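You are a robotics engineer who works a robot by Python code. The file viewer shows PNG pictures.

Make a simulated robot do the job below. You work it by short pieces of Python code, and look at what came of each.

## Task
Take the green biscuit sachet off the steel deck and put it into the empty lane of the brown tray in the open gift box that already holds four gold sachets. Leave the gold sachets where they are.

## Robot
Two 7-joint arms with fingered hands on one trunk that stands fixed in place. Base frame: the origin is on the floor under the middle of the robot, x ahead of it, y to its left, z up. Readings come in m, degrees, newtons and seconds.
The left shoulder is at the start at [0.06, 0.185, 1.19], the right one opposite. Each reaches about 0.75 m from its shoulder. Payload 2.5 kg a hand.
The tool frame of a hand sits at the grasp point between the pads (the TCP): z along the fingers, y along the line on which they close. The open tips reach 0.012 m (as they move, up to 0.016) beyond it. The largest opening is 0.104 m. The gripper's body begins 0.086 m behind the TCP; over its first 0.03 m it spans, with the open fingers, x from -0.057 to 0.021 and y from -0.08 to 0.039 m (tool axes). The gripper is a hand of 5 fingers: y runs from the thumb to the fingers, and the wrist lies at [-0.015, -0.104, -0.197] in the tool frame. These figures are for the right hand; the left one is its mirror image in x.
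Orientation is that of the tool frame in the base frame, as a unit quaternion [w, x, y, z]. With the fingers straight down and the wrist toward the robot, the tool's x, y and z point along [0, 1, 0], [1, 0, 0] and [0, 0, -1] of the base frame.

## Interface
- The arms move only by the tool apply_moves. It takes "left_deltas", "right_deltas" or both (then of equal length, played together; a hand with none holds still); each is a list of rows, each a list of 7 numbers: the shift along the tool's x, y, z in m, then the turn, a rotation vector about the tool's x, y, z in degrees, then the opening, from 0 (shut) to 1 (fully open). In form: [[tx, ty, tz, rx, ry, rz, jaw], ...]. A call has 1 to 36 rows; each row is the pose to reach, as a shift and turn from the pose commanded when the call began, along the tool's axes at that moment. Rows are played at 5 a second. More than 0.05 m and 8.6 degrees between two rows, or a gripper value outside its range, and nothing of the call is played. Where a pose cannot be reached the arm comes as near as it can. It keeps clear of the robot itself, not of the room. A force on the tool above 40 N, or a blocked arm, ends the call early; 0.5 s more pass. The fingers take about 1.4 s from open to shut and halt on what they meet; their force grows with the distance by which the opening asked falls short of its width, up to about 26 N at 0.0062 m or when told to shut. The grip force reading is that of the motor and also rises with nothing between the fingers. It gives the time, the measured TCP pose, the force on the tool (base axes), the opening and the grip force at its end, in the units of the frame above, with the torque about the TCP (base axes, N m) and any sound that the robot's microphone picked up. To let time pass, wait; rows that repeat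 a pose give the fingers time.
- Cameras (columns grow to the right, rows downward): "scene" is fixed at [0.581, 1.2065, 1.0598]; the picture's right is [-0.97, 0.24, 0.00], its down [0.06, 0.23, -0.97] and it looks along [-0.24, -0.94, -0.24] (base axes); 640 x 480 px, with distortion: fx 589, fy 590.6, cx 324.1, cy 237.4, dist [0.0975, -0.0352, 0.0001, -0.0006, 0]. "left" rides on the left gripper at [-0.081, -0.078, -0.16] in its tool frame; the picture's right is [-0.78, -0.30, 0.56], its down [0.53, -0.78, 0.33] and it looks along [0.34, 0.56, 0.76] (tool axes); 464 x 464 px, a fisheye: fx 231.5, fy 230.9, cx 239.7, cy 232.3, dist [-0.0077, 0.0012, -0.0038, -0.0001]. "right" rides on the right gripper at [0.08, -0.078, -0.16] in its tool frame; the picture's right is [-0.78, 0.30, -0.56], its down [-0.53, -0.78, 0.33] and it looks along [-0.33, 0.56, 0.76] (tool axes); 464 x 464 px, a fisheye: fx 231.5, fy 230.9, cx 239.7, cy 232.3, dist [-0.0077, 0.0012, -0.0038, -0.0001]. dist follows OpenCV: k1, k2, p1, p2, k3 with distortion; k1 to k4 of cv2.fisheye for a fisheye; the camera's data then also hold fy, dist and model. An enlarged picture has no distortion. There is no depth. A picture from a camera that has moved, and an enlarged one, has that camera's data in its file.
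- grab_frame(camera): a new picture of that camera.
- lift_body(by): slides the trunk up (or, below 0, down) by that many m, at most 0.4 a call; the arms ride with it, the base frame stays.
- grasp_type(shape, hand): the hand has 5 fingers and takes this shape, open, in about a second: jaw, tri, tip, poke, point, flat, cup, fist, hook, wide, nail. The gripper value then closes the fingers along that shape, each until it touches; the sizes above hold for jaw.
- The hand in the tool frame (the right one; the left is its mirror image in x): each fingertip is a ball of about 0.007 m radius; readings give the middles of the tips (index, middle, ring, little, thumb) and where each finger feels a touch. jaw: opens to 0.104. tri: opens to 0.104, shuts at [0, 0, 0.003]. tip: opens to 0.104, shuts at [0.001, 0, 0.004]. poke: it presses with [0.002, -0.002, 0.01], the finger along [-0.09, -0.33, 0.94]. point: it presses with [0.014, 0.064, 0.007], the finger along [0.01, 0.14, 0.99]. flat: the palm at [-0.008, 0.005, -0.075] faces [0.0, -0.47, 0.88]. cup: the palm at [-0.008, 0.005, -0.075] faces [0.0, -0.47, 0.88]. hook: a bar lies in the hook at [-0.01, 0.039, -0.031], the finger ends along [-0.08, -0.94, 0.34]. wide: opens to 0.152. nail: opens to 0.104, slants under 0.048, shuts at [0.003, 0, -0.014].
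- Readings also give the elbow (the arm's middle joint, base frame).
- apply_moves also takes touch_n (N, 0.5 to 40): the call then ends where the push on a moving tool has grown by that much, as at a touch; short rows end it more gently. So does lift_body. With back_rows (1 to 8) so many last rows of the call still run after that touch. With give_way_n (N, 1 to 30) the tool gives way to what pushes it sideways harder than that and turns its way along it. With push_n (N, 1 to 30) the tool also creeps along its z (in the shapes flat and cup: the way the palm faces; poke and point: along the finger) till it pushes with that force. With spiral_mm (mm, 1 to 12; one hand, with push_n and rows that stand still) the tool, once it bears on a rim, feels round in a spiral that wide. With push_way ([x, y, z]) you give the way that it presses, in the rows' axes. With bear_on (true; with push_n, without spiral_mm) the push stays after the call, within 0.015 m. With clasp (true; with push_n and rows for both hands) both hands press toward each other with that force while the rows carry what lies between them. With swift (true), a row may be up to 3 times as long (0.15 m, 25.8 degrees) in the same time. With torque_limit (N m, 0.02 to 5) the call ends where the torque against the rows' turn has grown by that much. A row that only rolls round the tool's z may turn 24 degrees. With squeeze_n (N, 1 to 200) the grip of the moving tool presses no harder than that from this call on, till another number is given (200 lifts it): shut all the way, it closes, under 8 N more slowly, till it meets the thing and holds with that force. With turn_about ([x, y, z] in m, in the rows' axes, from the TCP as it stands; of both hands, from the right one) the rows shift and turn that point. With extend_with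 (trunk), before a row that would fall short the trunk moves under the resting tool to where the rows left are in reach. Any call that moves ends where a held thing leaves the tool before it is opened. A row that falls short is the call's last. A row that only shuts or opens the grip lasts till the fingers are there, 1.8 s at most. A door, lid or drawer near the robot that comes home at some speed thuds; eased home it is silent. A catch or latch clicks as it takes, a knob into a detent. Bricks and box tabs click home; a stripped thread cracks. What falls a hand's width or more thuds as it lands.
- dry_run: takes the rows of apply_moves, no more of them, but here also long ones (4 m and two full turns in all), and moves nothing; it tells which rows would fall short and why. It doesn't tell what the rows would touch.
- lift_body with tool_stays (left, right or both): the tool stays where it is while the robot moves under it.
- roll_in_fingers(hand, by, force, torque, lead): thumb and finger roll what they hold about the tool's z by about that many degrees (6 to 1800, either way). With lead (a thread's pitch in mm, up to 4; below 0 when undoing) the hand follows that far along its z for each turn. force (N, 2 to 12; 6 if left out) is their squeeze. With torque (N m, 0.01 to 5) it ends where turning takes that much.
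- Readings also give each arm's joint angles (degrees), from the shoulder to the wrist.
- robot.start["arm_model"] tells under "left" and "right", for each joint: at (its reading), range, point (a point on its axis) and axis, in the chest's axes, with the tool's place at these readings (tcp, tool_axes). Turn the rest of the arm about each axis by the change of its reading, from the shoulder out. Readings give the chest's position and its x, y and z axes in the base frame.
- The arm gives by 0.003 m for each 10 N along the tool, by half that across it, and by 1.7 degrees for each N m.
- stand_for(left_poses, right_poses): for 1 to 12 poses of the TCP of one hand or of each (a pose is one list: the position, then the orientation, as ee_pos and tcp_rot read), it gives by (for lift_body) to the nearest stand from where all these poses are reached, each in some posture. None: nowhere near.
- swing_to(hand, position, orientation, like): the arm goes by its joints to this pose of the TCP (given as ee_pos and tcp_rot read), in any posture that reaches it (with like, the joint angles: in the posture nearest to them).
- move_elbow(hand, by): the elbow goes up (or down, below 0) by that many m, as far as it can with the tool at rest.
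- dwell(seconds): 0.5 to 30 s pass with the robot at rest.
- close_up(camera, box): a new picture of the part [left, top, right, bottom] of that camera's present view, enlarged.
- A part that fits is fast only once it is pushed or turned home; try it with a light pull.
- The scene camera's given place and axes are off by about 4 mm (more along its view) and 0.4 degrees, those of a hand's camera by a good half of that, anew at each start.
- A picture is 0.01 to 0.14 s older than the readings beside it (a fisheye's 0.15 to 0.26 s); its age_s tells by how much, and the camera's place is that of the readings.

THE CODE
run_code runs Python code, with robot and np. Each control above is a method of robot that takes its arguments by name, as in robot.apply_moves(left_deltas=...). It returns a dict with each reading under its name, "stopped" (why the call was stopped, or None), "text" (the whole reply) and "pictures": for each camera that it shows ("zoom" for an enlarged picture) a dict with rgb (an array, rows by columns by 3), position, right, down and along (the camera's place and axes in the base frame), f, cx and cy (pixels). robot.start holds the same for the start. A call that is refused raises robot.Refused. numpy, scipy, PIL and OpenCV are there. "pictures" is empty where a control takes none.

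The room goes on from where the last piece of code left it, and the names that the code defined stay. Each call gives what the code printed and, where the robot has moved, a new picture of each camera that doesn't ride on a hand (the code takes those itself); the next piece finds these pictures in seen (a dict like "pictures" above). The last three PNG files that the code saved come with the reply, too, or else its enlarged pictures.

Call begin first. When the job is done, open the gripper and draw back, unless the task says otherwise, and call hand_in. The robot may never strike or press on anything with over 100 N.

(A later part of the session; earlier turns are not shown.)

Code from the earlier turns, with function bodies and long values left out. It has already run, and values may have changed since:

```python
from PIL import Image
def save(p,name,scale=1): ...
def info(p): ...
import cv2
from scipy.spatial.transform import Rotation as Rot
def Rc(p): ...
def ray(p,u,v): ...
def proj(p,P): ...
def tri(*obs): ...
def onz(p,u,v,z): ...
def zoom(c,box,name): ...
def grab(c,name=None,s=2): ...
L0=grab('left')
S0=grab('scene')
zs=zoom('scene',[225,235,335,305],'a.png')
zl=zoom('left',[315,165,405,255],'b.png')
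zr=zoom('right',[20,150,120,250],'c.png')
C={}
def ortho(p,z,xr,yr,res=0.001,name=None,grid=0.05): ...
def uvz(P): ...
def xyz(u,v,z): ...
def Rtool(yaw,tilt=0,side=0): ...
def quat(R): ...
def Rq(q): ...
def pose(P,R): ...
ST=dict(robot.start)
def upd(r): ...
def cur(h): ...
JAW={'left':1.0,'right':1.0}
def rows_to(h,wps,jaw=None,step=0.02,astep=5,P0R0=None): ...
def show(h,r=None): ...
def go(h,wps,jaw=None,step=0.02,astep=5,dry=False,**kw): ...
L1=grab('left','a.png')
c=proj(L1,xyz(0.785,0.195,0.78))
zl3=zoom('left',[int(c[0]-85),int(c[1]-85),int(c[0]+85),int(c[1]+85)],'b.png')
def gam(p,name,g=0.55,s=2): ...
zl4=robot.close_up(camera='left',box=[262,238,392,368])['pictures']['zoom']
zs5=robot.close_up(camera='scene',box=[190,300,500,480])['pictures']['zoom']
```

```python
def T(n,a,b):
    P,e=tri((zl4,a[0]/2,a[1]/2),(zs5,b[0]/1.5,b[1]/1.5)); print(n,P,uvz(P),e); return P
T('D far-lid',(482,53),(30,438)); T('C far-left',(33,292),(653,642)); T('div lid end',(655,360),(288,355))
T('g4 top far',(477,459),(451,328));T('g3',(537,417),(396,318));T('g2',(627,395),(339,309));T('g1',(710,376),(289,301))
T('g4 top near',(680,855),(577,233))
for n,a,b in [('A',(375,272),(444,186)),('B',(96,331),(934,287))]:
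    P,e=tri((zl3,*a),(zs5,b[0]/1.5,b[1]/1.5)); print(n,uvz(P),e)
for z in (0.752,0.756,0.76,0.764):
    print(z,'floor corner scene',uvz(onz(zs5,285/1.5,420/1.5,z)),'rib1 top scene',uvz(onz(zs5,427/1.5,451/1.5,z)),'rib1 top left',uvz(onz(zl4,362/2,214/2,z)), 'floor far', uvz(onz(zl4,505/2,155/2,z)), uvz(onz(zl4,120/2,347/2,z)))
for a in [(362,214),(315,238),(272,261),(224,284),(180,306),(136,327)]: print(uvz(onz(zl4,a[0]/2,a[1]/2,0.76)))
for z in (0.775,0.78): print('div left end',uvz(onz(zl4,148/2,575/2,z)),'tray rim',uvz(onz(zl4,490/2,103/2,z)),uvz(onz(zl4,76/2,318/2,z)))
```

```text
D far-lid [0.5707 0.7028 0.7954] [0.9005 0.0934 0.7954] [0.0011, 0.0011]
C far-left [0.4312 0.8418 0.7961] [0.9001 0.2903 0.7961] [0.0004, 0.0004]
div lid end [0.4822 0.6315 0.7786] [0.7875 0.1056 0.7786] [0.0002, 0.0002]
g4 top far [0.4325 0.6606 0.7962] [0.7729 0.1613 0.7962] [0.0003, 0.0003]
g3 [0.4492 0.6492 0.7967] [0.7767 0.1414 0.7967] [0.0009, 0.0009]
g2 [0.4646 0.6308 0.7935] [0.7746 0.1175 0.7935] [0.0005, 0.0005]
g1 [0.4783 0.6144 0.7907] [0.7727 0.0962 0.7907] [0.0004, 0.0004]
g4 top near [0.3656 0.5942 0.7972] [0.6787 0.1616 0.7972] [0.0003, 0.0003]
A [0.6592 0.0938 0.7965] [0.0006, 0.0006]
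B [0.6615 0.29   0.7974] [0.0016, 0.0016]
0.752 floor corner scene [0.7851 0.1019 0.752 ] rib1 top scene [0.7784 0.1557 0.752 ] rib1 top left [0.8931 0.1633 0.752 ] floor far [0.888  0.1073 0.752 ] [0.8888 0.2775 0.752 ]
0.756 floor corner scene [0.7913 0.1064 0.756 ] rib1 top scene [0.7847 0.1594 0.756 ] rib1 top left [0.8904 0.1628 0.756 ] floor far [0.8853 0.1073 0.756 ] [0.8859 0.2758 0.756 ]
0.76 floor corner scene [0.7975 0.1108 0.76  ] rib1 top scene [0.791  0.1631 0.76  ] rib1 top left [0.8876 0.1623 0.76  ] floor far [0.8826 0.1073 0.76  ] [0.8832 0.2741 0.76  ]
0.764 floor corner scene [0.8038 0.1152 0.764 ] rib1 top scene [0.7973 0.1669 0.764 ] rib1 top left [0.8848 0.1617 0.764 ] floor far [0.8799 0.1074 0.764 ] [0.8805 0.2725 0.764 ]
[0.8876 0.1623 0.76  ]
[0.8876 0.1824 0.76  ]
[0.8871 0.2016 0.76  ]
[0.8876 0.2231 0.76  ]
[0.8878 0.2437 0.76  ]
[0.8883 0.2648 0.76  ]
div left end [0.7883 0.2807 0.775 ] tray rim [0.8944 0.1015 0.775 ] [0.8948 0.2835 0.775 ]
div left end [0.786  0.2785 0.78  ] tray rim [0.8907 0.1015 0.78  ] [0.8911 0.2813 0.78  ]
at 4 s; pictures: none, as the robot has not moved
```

```python
for a,b in [((541,262),(765,878)),((541,285),(768,850))]:
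    P,e=tri((S0,*a),(L0,b[0]/2,b[1]/2)); print(P,uvz(P),e)
P,e=tri((S0,418,262),(L0,748/2,676/2)); print('rail end',P,e)
AM=robot.start['arm_model']
def fk(h,q,chest=None):
    m=AM[h]; R=np.eye(3); t=np.zeros(3); pts=[]
    for i in range(7):
        p=np.array(m['point'][i]); a=np.array(m['axis'][i]); a=a/np.linalg.norm(a)
        pts.append(R@p+t)
        Ri=Rot.from_rotvec(a*np.radians(q[i]-m['at'][i])).as_matrix()
        t=t+R@(p-Ri@p); R=R@Ri
    ch=np.array(ST['chest position'] if chest is None else chest)
    return R@np.array(m['tcp'])+t+ch, R@np.array(m['tool_axes']).T, [p+ch for p in pts]
print(fk('left',ST['left_joint angles'])[0],ST['left_ee_pos'],ST['chest position'])
from scipy.optimize import least_squares
def ik(h,P,R,q0,chest=None,w=1e-5):
    rg=np.array(AM[h]['range'])
    def f(q):
        p,r,_=fk(h,q,chest); return np.r_[p-P,0.2*Rot.from_matrix(R.T@r).as_rotvec(),w*(q-q0)]
    s=least_squares(f,np.clip(q0,rg[:,0]+.1,rg[:,1]-.1),bounds=(rg[:,0],rg[:,1]))
    return s.x.round(1),np.linalg.norm(s.fun[:6]).round(4),fk(h,s.x,chest)[2][3].round(3),fk(h,s.x,chest)[2][5].round(3)
q0=np.array(ST['left_joint angles'])
for cz in (1.19,1.1,1.0,0.93):
    print(cz,ik('left',np.array([0.418,0.225,0.76]),Rtool(66),q0,[0.003,0.002,cz]))
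for cz in (1.0,0.96,0.93,0.9):
    for t in (22,25,28): print(cz,t,ik('left',xyz(0.846,0.195,0.787),Rtool(45,t),q0,[0.003,0.002,cz]))
zz=zoom('scene',[440,220,640,370],'a.png')
```

```text
[-0.0033  0.3652  0.7792] [0.2559 0.2606 0.7792] [0.0006, 0.0006]
[-3.000e-04  3.645e-01  7.365e-01] [0.2575 0.258  0.7365] [0.0073, 0.0073]
rail end [0.1936 0.3167 0.7794] [0.0011, 0.0011]
[0.38767552 0.66058433 1.03512751] [0.389, 0.6617, 1.0317] [0.0026, 0.0039, 1.1901]
1.19 (array([  6.9,   0.8, -11.1,  95.1, -33.7, -92. ,  72.9]), np.float64(0.0), array([0.113, 0.185, 0.925]), array([0.362, 0.136, 0.957]))
1.1 (array([  40.1,   39. ,  -59. ,  109.1,   20.1, -115. ,  113.7]), np.float64(0.0), array([0.211, 0.341, 0.939]), array([0.362, 0.136, 0.957]))
1.0 (array([  78.7,   47. ,  -86.3,  117.1,   53.6, -115. ,  129.9]), np.float64(0.0), array([0.256, 0.368, 0.963]), array([0.362, 0.136, 0.957]))
0.93 (array([  98.4,   47.1,  -94. ,  117.6,   68.8, -115. ,  130.2]), np.float64(0.0), array([0.257, 0.369, 0.959]), array([0.362, 0.136, 0.957]))
1.0 22 (array([ 53.5,  55.6,  19.4,  24.8,  27.2, -37.4, -18.5]), np.float64(0.0), array([0.19 , 0.411, 0.929]), array([0.329, 0.626, 0.931]))
1.0 25 (array([ 44.9,  55.4,  20.4,  32.1,  31. , -36. , -15.1]), np.float64(0.0), array([0.178, 0.411, 0.91 ]), array([0.324, 0.621, 0.922]))
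1.0 28 (array([ 38.5,  55.1,  21.4,  36.9,  33.4, -33.4, -12.6]), np.float64(0.0), array([0.168, 0.41 , 0.897]), array([0.319, 0.616, 0.912]))
0.96 22 (array([ 56. ,  57.2,  16.7,  29.9,  25.3, -43.9, -14.7]), np.float64(0.0), array([0.189, 0.415, 0.898]), array([0.329, 0.626, 0.931]))
0.96 25 (array([ 47.6,  57.4,  18.2,  36.6,  29. , -42.2, -11.6]), np.float64(0.0), array([0.177, 0.416, 0.881]), array([0.324, 0.621, 0.922]))
0.96 28 (array([ 40.7,  57.4,  19.6,  41.4,  31.4, -39.6,  -8.9]), np.float64(0.0), array([0.166, 0.416, 0.868]), array([0.319, 0.616, 0.912]))
0.93 22 (array([ 60.9,  58. ,  14.7,  30.9,  23. , -47.8, -14.1]), np.float64(0.0), array([0.191, 0.416, 0.881]), array([0.329, 0.626, 0.931]))
0.93 25 (array([ 52. ,  58.6,  16.3,  37.8,  27.2, -46.3, -10.8]), np.float64(0.0), array([0.18 , 0.418, 0.863]), array([0.324, 0.621, 0.922]))
0.93 28 (array([ 44.6,  58.9,  17.9,  42.9,  30.1, -43.8,  -7.9]), np.float64(0.0), array([0.168, 0.419, 0.849]), array([0.319, 0.616, 0.912]))
0.9 22 (array([ 68.2,  58.4,  12.5,  29.9,  19.7, -50.9, -14.6]), np.float64(0.0), array([0.196, 0.417, 0.868]), array([0.329, 0.626, 0.931]))
0.9 25 (array([ 58.5,  59.2,  14.1,  37.5,  24.7, -49.9, -11.3]), np.float64(0.0), array([0.185, 0.419, 0.848]), array([0.324, 0.621, 0.922]))
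0.9 28 (array([ 50.5,  59.9,  15.8,  43. ,  28.2, -47.7,  -8.3]), np.float64(0.0), array([0.173, 0.421, 0.833]), array([0.319, 0.616, 0.912]))
at 4 s; pictures: a.png
```

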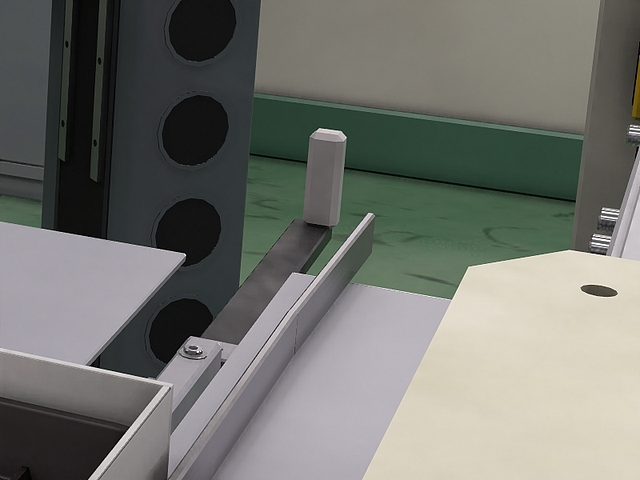

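```python
for cz in (1.19,1.1,1.05,1.0,0.95):
    q=np.array(ST['left_joint angles'])
    P0,R0_=cur('left')
    out=[]
    for s in np.linspace(0,1,12)[1:]:
        P=P0+(np.array([0.418,0.225,0.86])-P0)*s; P[2]=0.86+(cz-1.0)*(1-s)*0.9
        q,e,el,wr=ik('left',P,Rtool(45+(-114-45)*s,20*(1-s)),q,[0.003,0.002,cz])
    print(cz,q,e,el,wr); print('   ',ik('left',np.array([0.418,0.225,0.76]),Rtool(-114),q,[0.003,0.002,cz]))
for t in (14,16,18,20):
    for v in (0.16,0.19): print(t,v,ik('left',xyz(0.846,v,0.782),Rtool(45,t),q0,[0.003,0.002,0.95]))
P,R=cur('right')
go('right',[(P+[-0.035,0.0,0],R)],dry=True)
print(ik('right',P+[-0.035,0,0],R,np.array(ST['right_joint angles'])))
print(ik('right',P+[-0.025,0.02,0],R,np.array(ST['right_joint angles'])))
```

```text
1.19 [  39.2   33.1  -21.1   69.8   76.7 -109.7  -98.2] 0.0 [0.221 0.326 1.025] [0.474 0.314 1.057]
    (array([  37.8,   27.6,  -25.9,   50.3,   70.9,  -97.3, -114.2]), np.float64(0.0), array([0.224, 0.302, 1.01 ]), array([0.474, 0.314, 0.957]))
1.1 [  48.9   38.9  -25.3   77.1   89.2 -115.   -85.7] 0.0 [0.235 0.348 0.973] [0.474 0.314 1.057]
    (array([  40.9,   36.5,  -29.2,   68.5,   82.6, -104.1,  -98.8]), np.float64(0.0), array([0.22 , 0.338, 0.944]), array([0.474, 0.314, 0.957]))
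1.05 [  58.1   43.   -32.6   77.9   98.6 -115.   -80.3] 0.0 [0.243 0.361 0.957] [0.474 0.314 1.057]
    (array([  47.4,   42.2,  -35.8,   74. ,   92.2, -104.6,  -91.9]), np.float64(0.0), array([0.225, 0.358, 0.922]), array([0.474, 0.314, 0.957]))
1.0 [  69.5   45.9  -41.4   76.4  107.4 -115.   -76.5] 0.0 [0.251 0.369 0.946] [0.474 0.314 1.057]
    (array([  56.8,   47.2,  -44.1,   77.1,  101.8, -104.3,  -86.8]), np.float64(0.0), array([0.23 , 0.373, 0.907]), array([0.474, 0.314, 0.957]))
0.95 [  83.    47.4  -52.8   72.7  116.  -115.   -74.8] 0.0 [0.255 0.373 0.939] [0.474 0.314 1.057]
    (array([  69.5,   51. ,  -55.5,   77.9,  111.5, -103.6,  -83.5]), np.float64(0.0), array([0.235, 0.384, 0.898]), array([0.474, 0.314, 0.957]))
14 0.16 (array([ 81.7,  53.8,  10.2,   8.9,   7.2, -43.5, -13.9]), np.float64(0.0034), array([0.218, 0.405, 0.948]), array([0.367, 0.613, 0.947]))
14 0.19 (array([ 80.7,  56.9,  11.3,   8.8,  10.5, -43.1, -18.3]), np.float64(0.0078), array([0.206, 0.413, 0.947]), array([0.343, 0.629, 0.945]))
16 0.16 (array([ 74.6,  53.6,  11.9,  16.6,  11.1, -45.5, -13.2]), np.float64(0.0001), array([0.217, 0.405, 0.929]), array([0.365, 0.612, 0.943]))
16 0.19 (array([ 79.9,  57. ,  12.6,   8.9,  11.3, -41.7, -19.5]), np.float64(0.0036), array([0.205, 0.413, 0.945]), array([0.342, 0.629, 0.941]))
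18 0.16 (array([ 65. ,  53.7,  12.8,  26.8,  16.3, -47.8, -10.3]), np.float64(0.0), array([0.21 , 0.405, 0.903]), array([0.361, 0.609, 0.937]))
18 0.19 (array([ 73.9,  56.7,  14.3,  14.8,  14.9, -42.9, -19.1]), np.float64(0.0001), array([0.204, 0.413, 0.93 ]), array([0.34 , 0.63 , 0.937]))
20 0.16 (array([ 58.6,  54. ,  13.7,  32.8,  19.3, -47.8,  -8.1]), np.float64(0.0), array([0.203, 0.406, 0.887]), array([0.357, 0.605, 0.932]))
20 0.19 (array([ 62.8,  56.7,  15.2,  25.6,  21.2, -45.2, -15.6]), np.float64(0.0), array([0.197, 0.413, 0.903]), array([0.336, 0.626, 0.932]))
2 every row is in reach
right fingertips at the last pose, as now bent (base frame): [[0.404, 0.01, 0.928], [0.405, -0.007, 0.927], [0.405, -0.024, 0.931], [0.403, -0.039, 0.95], [0.287, 0.004, 0.929]]
(array([  13.2,   -7. ,  -44.5,  129.6,  -23.6, -115. ,   30.1]), np.float64(0.0), array([ 0.135, -0.136,  0.934]), array([ 0.243, -0.009,  1.128]))
(array([  17.6,   -7.6,  -47.1,  124.4,  -21.2, -115. ,   35.1]), np.float64(0.0), array([ 0.154, -0.133,  0.941]), array([0.253, 0.011, 1.128]))
at 4 s; pictures: scene
```

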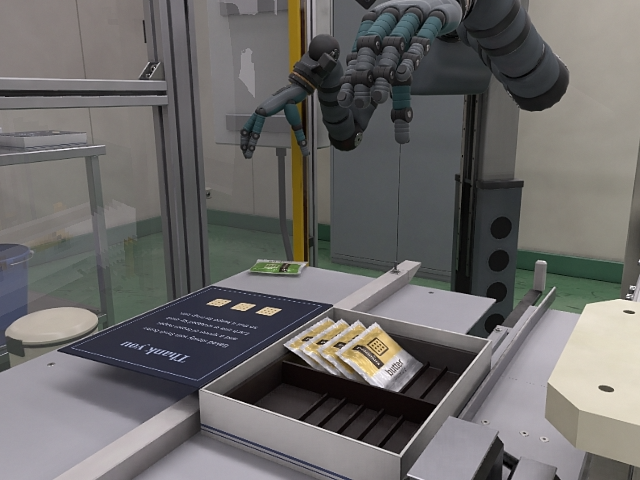

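```python
P,R=cur('right')
go('right',[(P+[-0.025,0.005,0],R)],step=0.01)
wps=[([0.42,0.52,0.97],Rtool(0,5)),([0.43,0.37,0.92],Rtool(-60,0)),([0.418,0.225,0.87],Rtool(-114,0))]
go('left',wps,dry=True,astep=6,step=0.03);
```

```text
right pos [0.3554, 0.0101, 0.9318] uvz [ 0.2584 -0.2442  0.9318] rot [0.0, 0.707, 0.707, -0.003] F [-0.3, 0.6, -0.3] gap 0.1037 grip 0.2 q [17.1, -4.7, -45.6, 127.9, -19.2, -115.5, 34.5] elbow [0.152, -0.1471, 0.9363] stopped None
29 every row is in reach
left fingertips at the last pose, as now bent (base frame): [[0.389, 0.172, 0.867], [0.404, 0.165, 0.866], [0.419, 0.157, 0.87], [0.434, 0.153, 0.889], [0.442, 0.277, 0.868]]
at 6 s; pictures: scene
```

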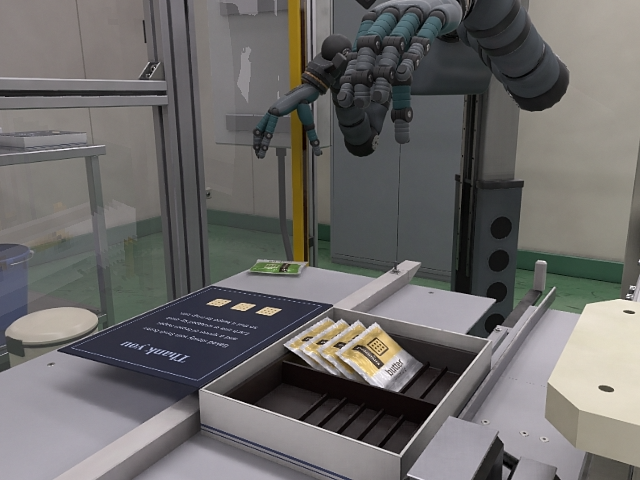

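```python
go('left',wps,astep=5,step=0.03);
upd(robot.dwell(seconds=0.5)); show('left'); print(ST['chest position'])
L2=grab('left','a.png'); R2=grab('right','b.png')
c=proj(L2,[0.418,0.225,0.76]); print(c)
zl5=robot.close_up(camera='left',box=[int(c[0]-60),int(c[1]-60),int(c[0]+60),int(c[1]+60)])['pictures']['zoom']; save(zl5,'c.png',2)
```

```text
left pos [0.4195, 0.2216, 0.8712] uvz [ 0.4533 -0.1399  0.8712] rot [-0.002, 0.978, -0.209, 0.004] F [-0.1, 0.4, 0.3] gap 0.1036 grip 0.1 q [43.6, 39.8, -33.3, 73.0, 87.8, -103.2, -94.5] elbow [0.2182, 0.3509, 1.045] stopped None
left pos [0.4195, 0.2216, 0.871] uvz [ 0.4533 -0.1399  0.871 ] rot [0.0, 0.978, -0.208, 0.003] F [0.3, -0.2, -0.2] gap 0.1036 grip 0.0 q [43.6, 39.8, -33.3, 72.9, 87.8, -103.2, -94.5] elbow [0.2208, 0.3509, 1.0453] stopped None
[0.0038, 0.0007, 1.1907]
[294.87873706 290.85950788]
at 14 s; pictures: scene, a.png, b.png, c.png
```

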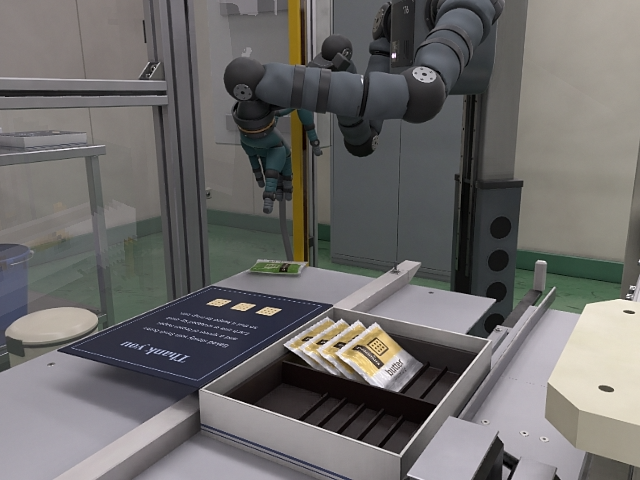

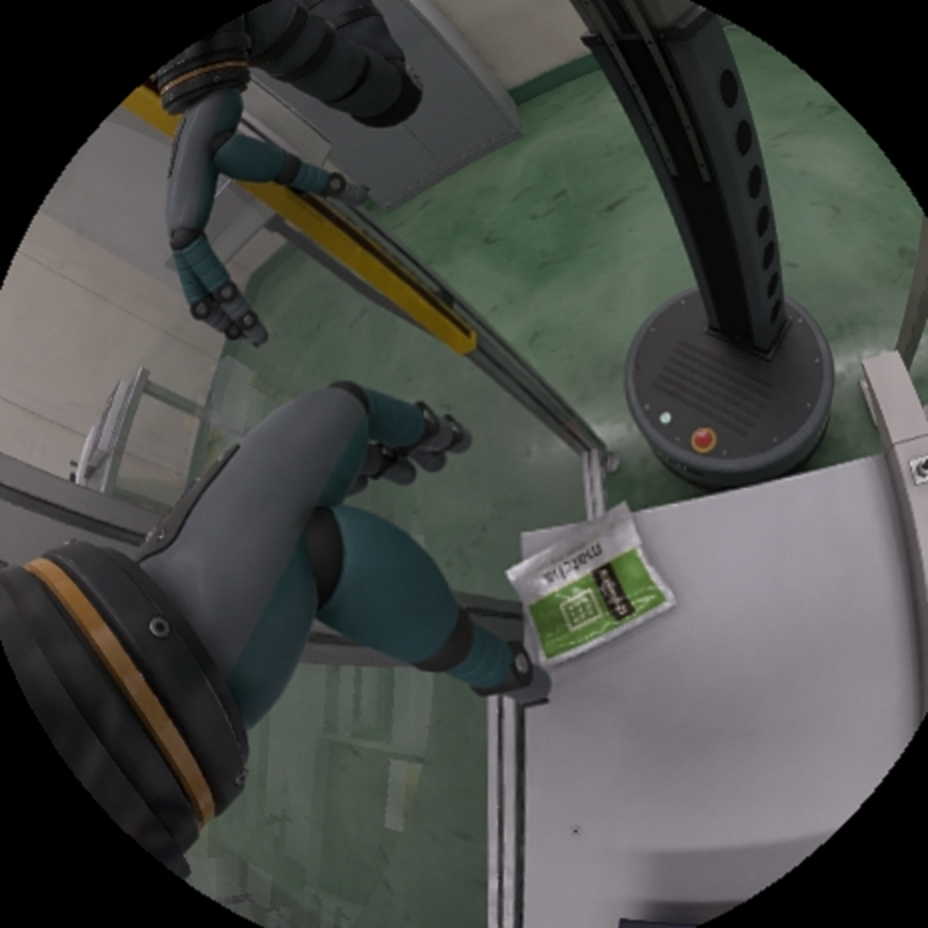

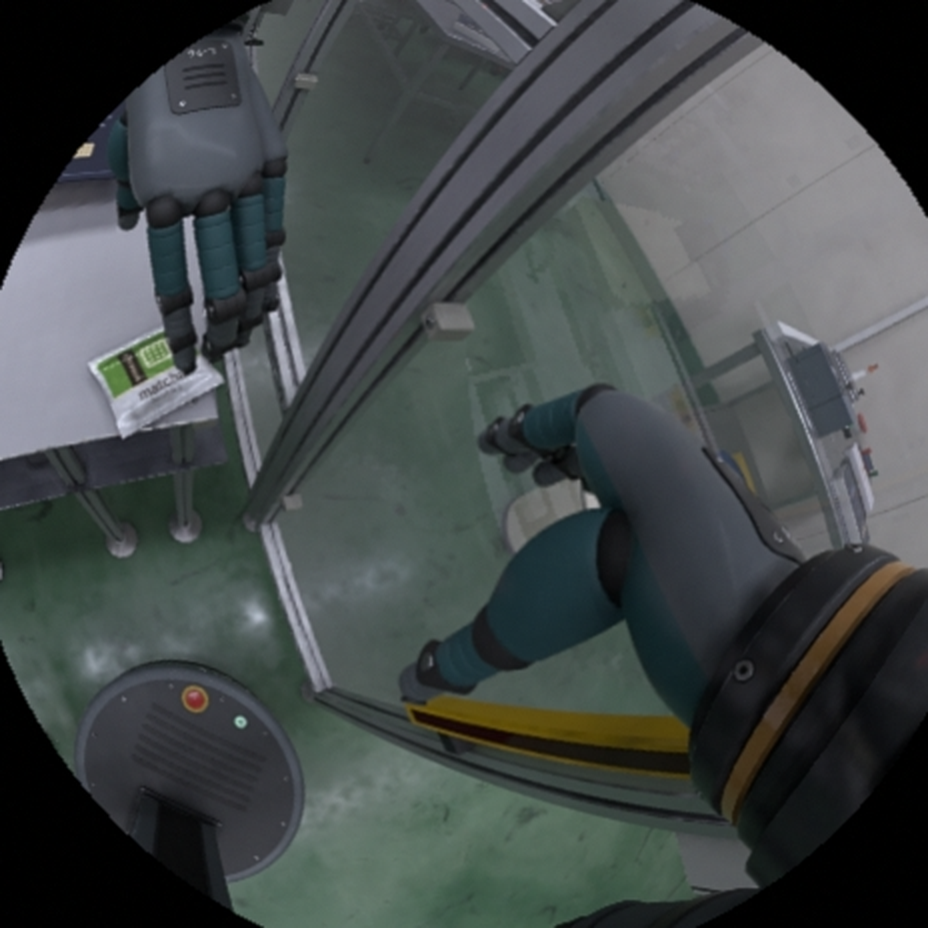

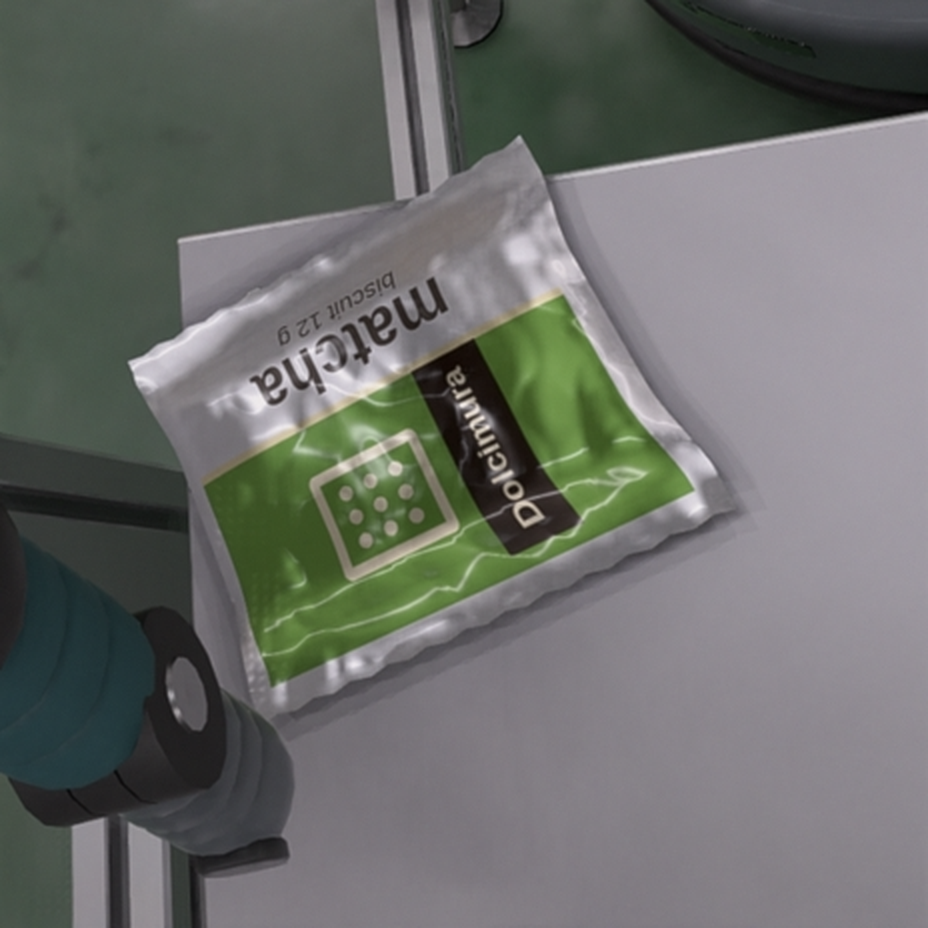

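```python
for n,(a,b,c,d) in dict(gi=((97,187),(330,174),(120,247),(268,718)),wi=((250,151),(406,268),(190,178),(129,361)),wd=((288,320),(218,341),(487,192),(521,137)),gd=((118,346),(119,222),(436,263),(733,507))).items():
    C[n]=tri((zl,*a),(zr,*b),(zs,*c),(zl5,d[0]/2,d[1]/2))[0]; print(n,C[n], tri((zl,*a),(zl5,d[0]/2,d[1]/2)),tri((zr,*b),(zl5,d[0]/2,d[1]/2)),onz(zl5,d[0]/2,d[1]/2,0.759))
print('icon',tri((zl,153,239),(zr,277,223),(zs,272,216),(zl5,381/2,504/2)))
print('deck corner',tri((zl,309,177),(zr,398,314),(zl5,179/2,240/2)))
cen=np.mean(list(C.values()),0); print(cen, np.degrees(np.arctan2(*(C['gi']+C['gd']-C['wi']-C['wd'])[[1,0]])),np.degrees(np.arctan2(*(C['gi']-C['gd']+C['wi']-C['wd'])[[1,0]])))
z1=zoom('scene',[235,150,335,290],'a.png')
```

```text
gi [0.4764 0.2394 0.7602] (array([0.4792, 0.2392, 0.7579]), [0.0, 0.0]) (array([0.4769, 0.2396, 0.7567]), [0.0026, 0.0026]) [0.4788 0.2396 0.759 ]
wi [0.4472 0.1732 0.7606] (array([0.4501, 0.172 , 0.7568]), [0.0013, 0.0013]) (array([0.448 , 0.1727, 0.7581]), [0.0027, 0.0027]) [0.4505 0.1722 0.759 ]
wd [0.3618 0.2108 0.7602] (array([0.3644, 0.2101, 0.755 ]), [0.0012, 0.0012]) (array([0.3626, 0.2101, 0.7558]), [0.0025, 0.0025]) [0.3652 0.2107 0.759 ]
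gd [0.3916 0.2775 0.7601] (array([0.3951, 0.2773, 0.7531]), [0.0015, 0.0015]) (array([0.3928, 0.2772, 0.7562]), [0.0028, 0.0028]) [0.3953 0.277  0.759 ]
icon (array([0.4308, 0.234 , 0.7645]), [0.001, 0.0039, 0.0011, 0.0032])
deck corner (array([0.4229, 0.1602, 0.7497]), [0.0006, 0.0031, 0.0029])
[0.41925  0.225225 0.760275] 66.06151595922282 -23.978104307101486
at 14 s; pictures: a.png
```

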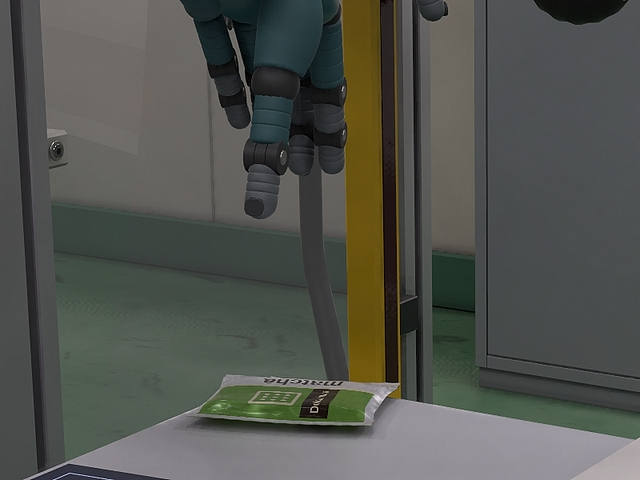

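```python
r=upd(robot.grasp_type(shape='tri',hand='left')); print(ST['left_fingertips'],ST['left_finger_gap'])
for j in (0.6,0.7,0.8,0.88):
    upd(robot.apply_moves(left_deltas=[[0,0,0,0,0,0,j]]*2)); JAW['left']=j
    print(j,ST['left_finger_gap'],ST['left_fingertips'])
def tips(h='left'):
    P,R=cur(h); return np.array([P+R@np.array(t) for t in ST[h+'_fingertips']])
def mark(p,pts,name,s=2,rad=0.007):
    im=cv2.resize(np.asarray(p['rgb']).astype('uint8'),None,fx=s,fy=s,interpolation=cv2.INTER_CUBIC)
    for P in pts:
        c=(proj(p,P)+0.5)*s-0.5; d=(np.array(P)-np.array(p['position']))@np.array(p['along'])
        cv2.circle(im,(int(round(c[0])),int(round(c[1]))),max(2,int(rad*p['f']*s/d)),(255,0,0),1)
    Image.fromarray(im).save(name)
def zat(c,P,half,name=None,pts=(),s=2):
    p=grab(c); m=proj(p,P); H,W=p['rgb'].shape[:2]
    hx=half*W/H
    box=[int(max(0,m[0]-hx)),int(max(0,m[1]-half)),int(min(W,m[0]+hx)),int(min(H,m[1]+half))]
    z=robot.close_up(camera=c,box=box)['pictures']['zoom']
    if name: mark(z,pts,name,s if c!='scene' else 1.5)
    return z
robot.dwell(seconds=0.5)
P,R=cur('left')
z1=zat('scene',P,42,'a.png',tips()); z2=zat('left',P,100,'b.png',tips()); z3=zat('right',P,60,'c.png',tips())
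```

```text
[[-0.0086, 0.0581, 0.0033], [0.0089, 0.0588, 0.0039], [0.0246, -0.0089, -0.0499], [0.0366, -0.0096, -0.0564], [-0.0002, -0.0594, 0.0018]] 0.1018
0.6 0.0619 [[-0.009, 0.0371, 0.0042], [0.0089, 0.0383, 0.0047], [0.0254, -0.0074, -0.0555], [0.0357, -0.0077, -0.06], [0.0, -0.0393, 0.0029]]
0.7 0.0723 [[-0.0092, 0.0429, 0.0041], [0.008, 0.0444, 0.0038], [0.0254, -0.0074, -0.0555], [0.0357, -0.0077, -0.06], [-0.0003, -0.0437, 0.0032]]
0.8 0.0832 [[-0.0092, 0.0498, 0.0038], [0.0085, 0.0485, 0.0029], [0.0254, -0.0074, -0.0555], [0.0357, -0.0077, -0.06], [0.0003, -0.0493, 0.0033]]
0.88 0.0916 [[-0.009, 0.0532, 0.0041], [0.0081, 0.0531, 0.0045], [0.0254, -0.0074, -0.0555], [0.0357, -0.0077, -0.06], [0.0004, -0.0534, 0.0029]]
at 19 s; pictures: scene, a.png, b.png, c.png
```

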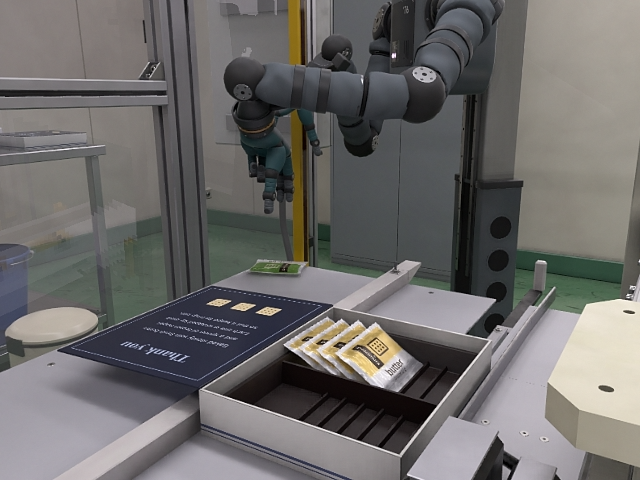

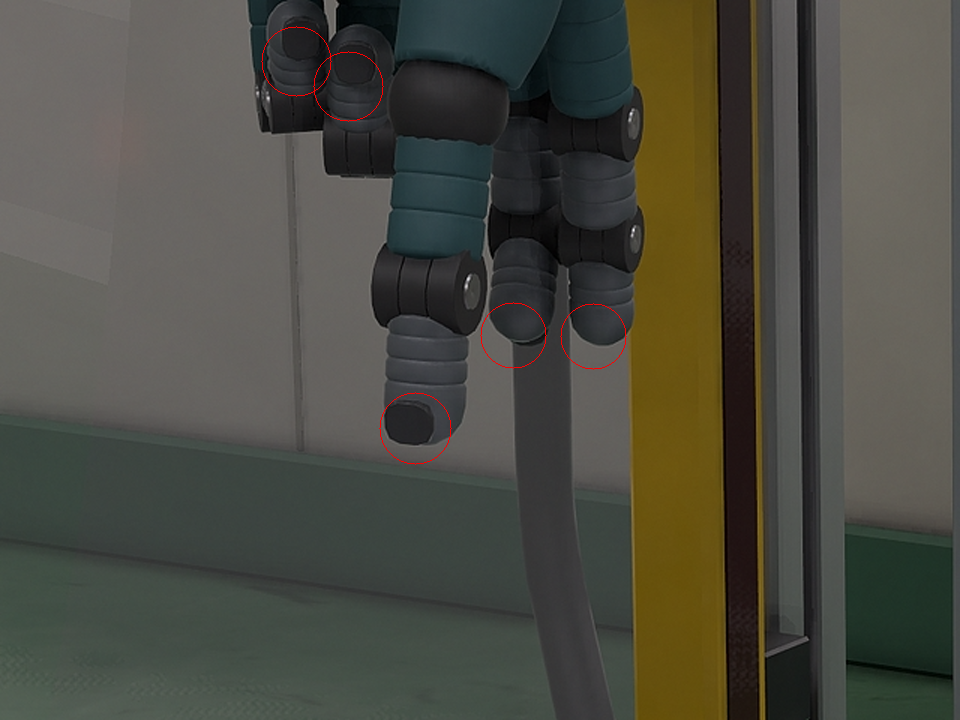

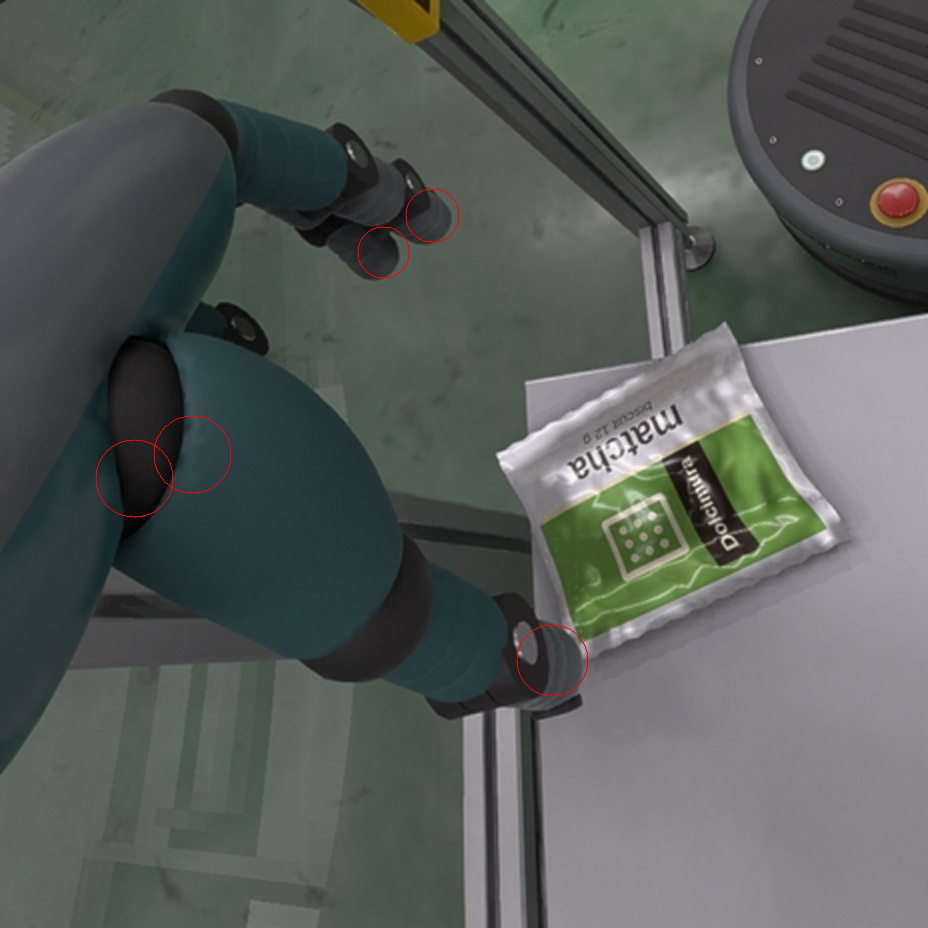

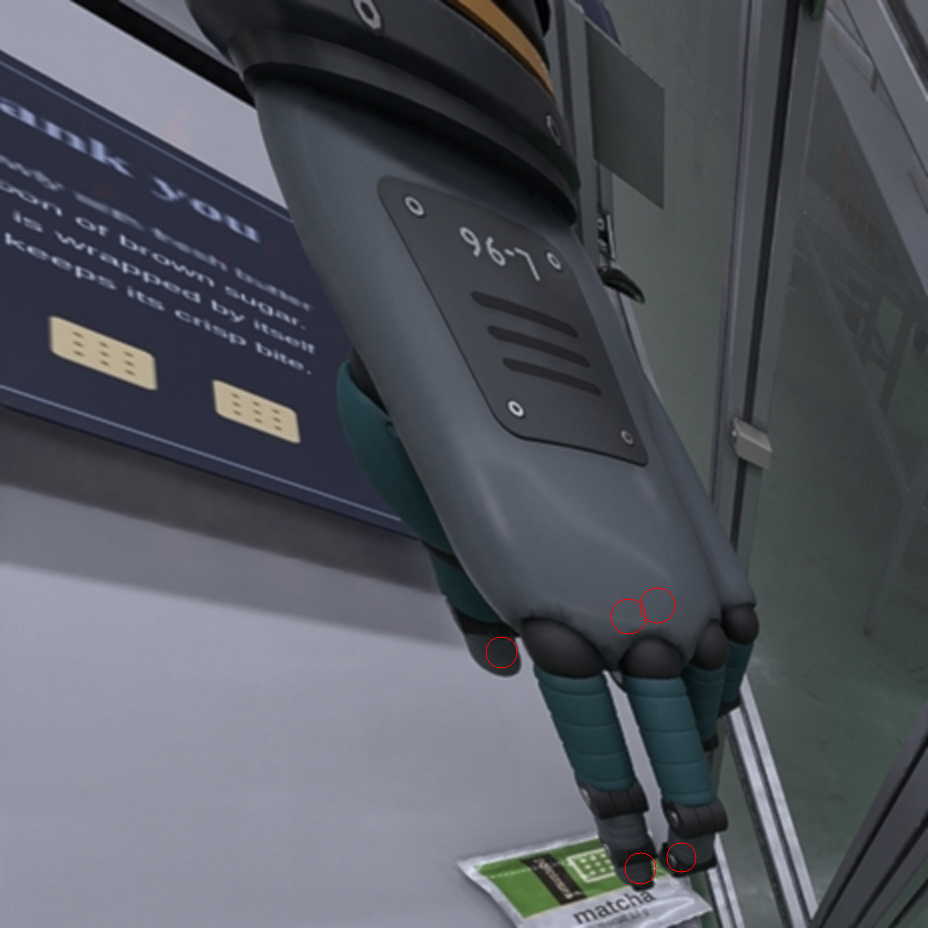

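```python
cs=np.array([onz(zl5,d[0]/2,d[1]/2,0.756) for d in [(268,718),(129,361),(521,137),(733,507)]]); print(cs,cs.mean(0))
G=cs.mean(0); G[0]-=0.0005
Rg=Rtool(-114,0.6)
go('left',[([G[0],G[1],0.783],Rg)],step=0.012)
upd(robot.dwell(seconds=0.5)); show('left')
P,R=cur('left')
z1=zat('scene',[G[0],G[1],0.775],30,'a.png',tips()); z2=zat('left',G,100,'b.png',tips()); z3=zat('right',G,45,'c.png',tips())
```

```text
[[0.4799 0.2386 0.756 ]
 [0.4513 0.1705 0.756 ]
 [0.3651 0.2094 0.756 ]
 [0.3955 0.2765 0.756 ]] [0.42295 0.22375 0.756  ]
left pos [0.4201, 0.2252, 0.7814] uvz [ 0.4563 -0.1378  0.7814] rot [0.005, 0.978, -0.209, -0.004] F [0.1, 0.3, 0.0] gap 0.0916 grip 0.0 q [40.9, 33.6, -36.6, 55.4, 82.5, -95.4, -109.2] elbow [0.2232, 0.3253, 1.0263] stopped None
left pos [0.4199, 0.2253, 0.7816] uvz [ 0.4562 -0.1376  0.7816] rot [0.006, 0.978, -0.209, -0.004] F [0.1, -0.1, 0.3] gap 0.0916 grip 0.0 q [40.9, 33.6, -36.5, 55.6, 82.5, -95.4, -109.2] elbow [0.2221, 0.3236, 1.0228] stopped None
at 22 s; pictures: scene, a.png, b.png, c.png
```

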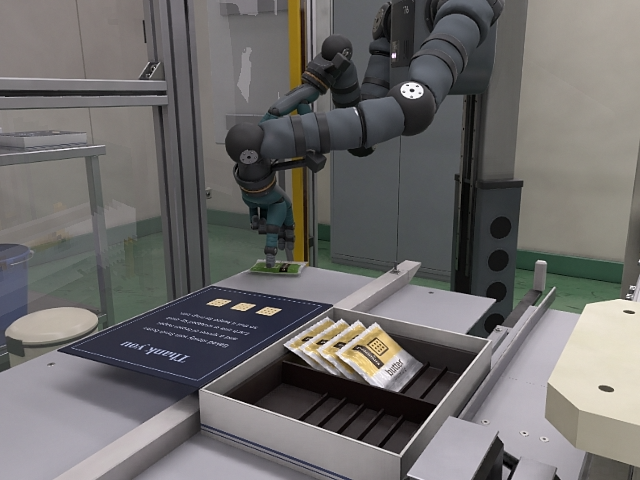

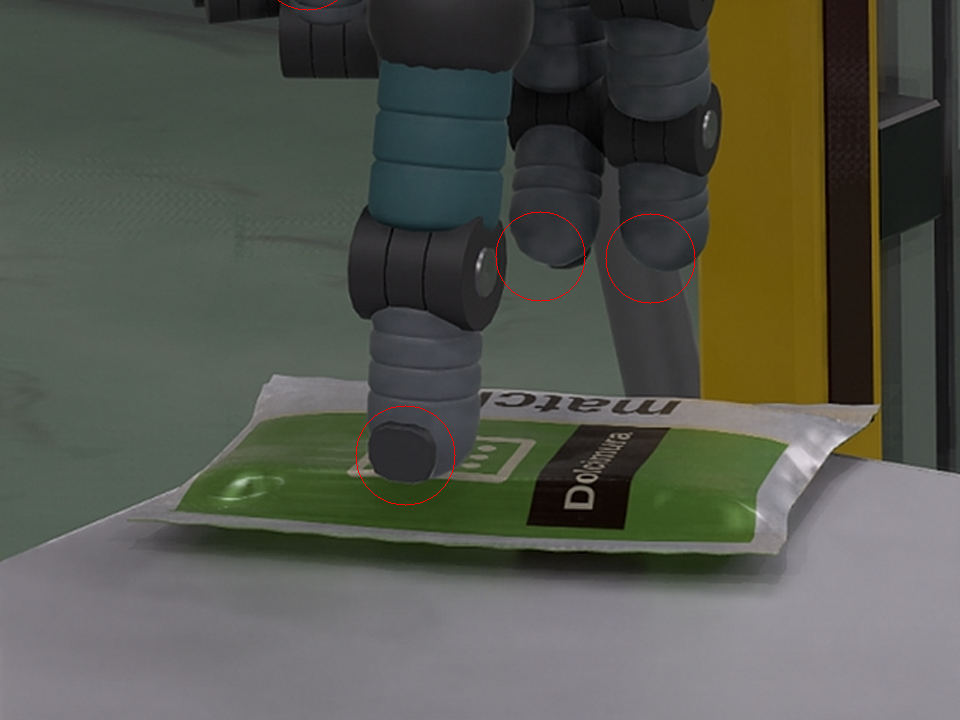

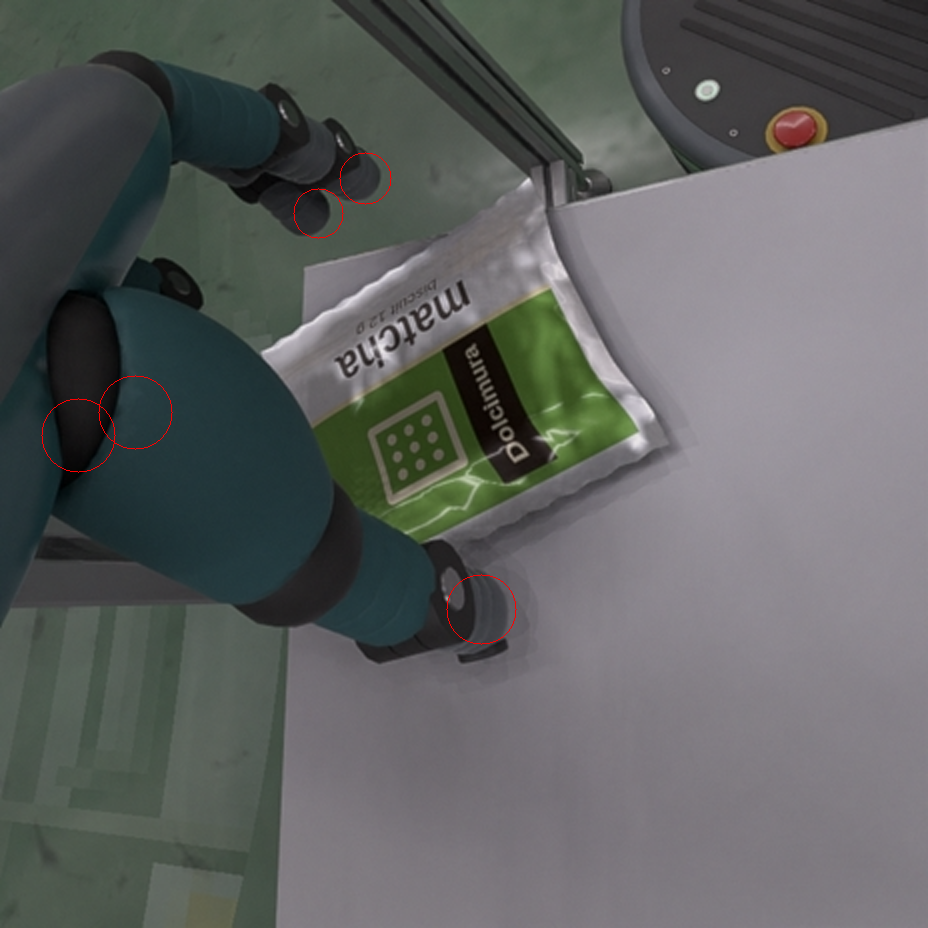

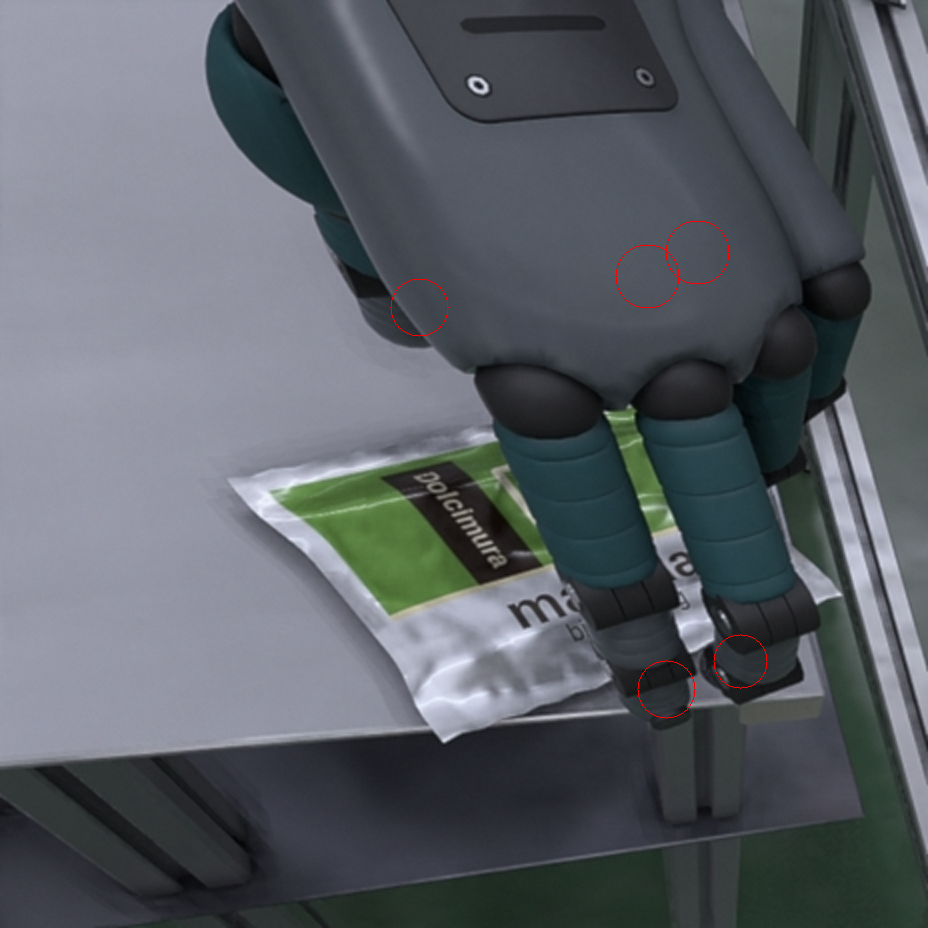

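```python
cs2=np.array([onz(z2,d[0]/2,d[1]/2,0.756) for d in [(261,353),(533,180),(668,442)]]); print(cs2,(cs2[0]+cs2[2])/2)
print(tri((z2,305/2,267/2),(zl5,179/2,240/2),(zl,309,177)))
G=np.array([0.4213,0.2243,0.756])
go('left',[([G[0],G[1],0.772],Rg)],step=0.006)
P,R=cur('left')
go('left',[([G[0],G[1],0.752],Rg)],step=0.0012,touch_n=2.0)
print(ST['left_fingertips']); print({k:v for k,v in ST.items() if 'touch' in k or 'feel' in k})
r=upd(robot.dwell(seconds=0.5)); print(r['text'])
z1=zat('scene',[G[0],G[1],0.765],30,'a.png'); z2=zat('left',G,100,'b.png'); z3=zat('right',G,45,'c.png')
```

```text
[[0.4522 0.1683 0.756 ]
 [0.3641 0.2087 0.756 ]
 [0.3946 0.2756 0.756 ]] [0.4234  0.22195 0.756  ]
(array([0.424 , 0.1607, 0.7529]), [0.0013, 0.0012, 0.0021])
left pos [0.4214, 0.2238, 0.7724] uvz [ 0.4562 -0.1397  0.7724] rot [0.006, 0.979, -0.205, 0.0] F [-0.7, -0.5, 0.2] gap 0.0916 grip 0.1 q [40.8, 32.6, -36.7, 53.2, 81.9, -93.9, -110.7] elbow [0.2255, 0.322, 1.0227] stopped None
left pos [0.4222, 0.2249, 0.7606] uvz [ 0.4576 -0.1395  0.7606] rot [0.004, 0.978, -0.208, 0.0] F [0.4, 0.3, -0.3] gap 0.0917 grip 0.1 q [41.2, 31.2, -37.3, 49.7, 81.0, -92.8, -113.2] elbow [0.2281, 0.3162, 1.0221] stopped stopped in row 13 (left hand): the force on the tool changed by as much as was asked; the commanded pose now lies on the row's line, as far along as the tool got
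[[-0.009, 0.0532, 0.0041], [0.0081, 0.0531, 0.0045], [0.0254, -0.0074, -0.0555], [0.0357, -0.0077, -0.06], [0.0004, -0.0534, 0.0029]]
{'left_touch': [None, None, None, None, [0.001, -0.0541, 0.0102]]}
t: 26.1
left_ee_pos: [0.4221, 0.225, 0.7606]
left_tcp_rot: [0.004, 0.978, -0.208, 0.0]
left_wrist_force: [0.0, -0.5, 1.6]
left_mean force: [-0.32, -0.29, 0.97]
left_moment: [0.05, -0.04, -0.01]
left_finger_gap: 0.0917
left_grip_force: 0.2
left_shape: tri
left_fingertips: [[-0.009, 0.0532, 0.0041], [0.0081, 0.0531, 0.0045], [0.0254, -0.0074, -0.0555], [0.0357, -0.0077, -0.06], [0.0004, -0.0534, 0.0029]]
left_touch: [-, -, -, -, [-0.0005, -0.0547, 0.0099]]
left_joint angles: [41.2, 31.2, -37.3, 49.7, 81.0, -92.8, -113.2]
left_elbow: [0.2281, 0.3162, 1.0221]
right_ee_pos: [0.3552, 0.0103, 0.9315]
right_tcp_rot: [0.0, 0.707, 0.707, -0.002]
right_wrist_force: [0.4, -1.0, 0.1]
right_mean force: [0.29, -0.01, 0.19]
right_moment: [-0.03, -0.02, -0.01]
right_finger_gap: 0.1037
right_grip_force: 0.0
right_shape: jaw
right_fingertips: [[0.0057, 0.0575, 0.0032], [-0.011, 0.0585, 0.0043], [-0.0283, 0.0591, -0.0001], [-0.0425, 0.0572, -0.019], [-0.0006, -0.0599, 0.0024]]
right_joint angles: [17.1, -4.9, -46.0, 127.8, -19.5, -115.7, 34.6]
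right_elbow: [0.1515, -0.1482, 0.9376]
trunk travel left (down, up): [-0.745, 0.105]
chest position: [0.0037, 0.0005, 1.1907]
chest axes: [[1.0, 0.0, -0.0031], [0.0, 1.0, -0.0013], [0.0031, 0.0013, 1.0]]
at 26 s; pictures: scene, a.png, b.png, c.png
```

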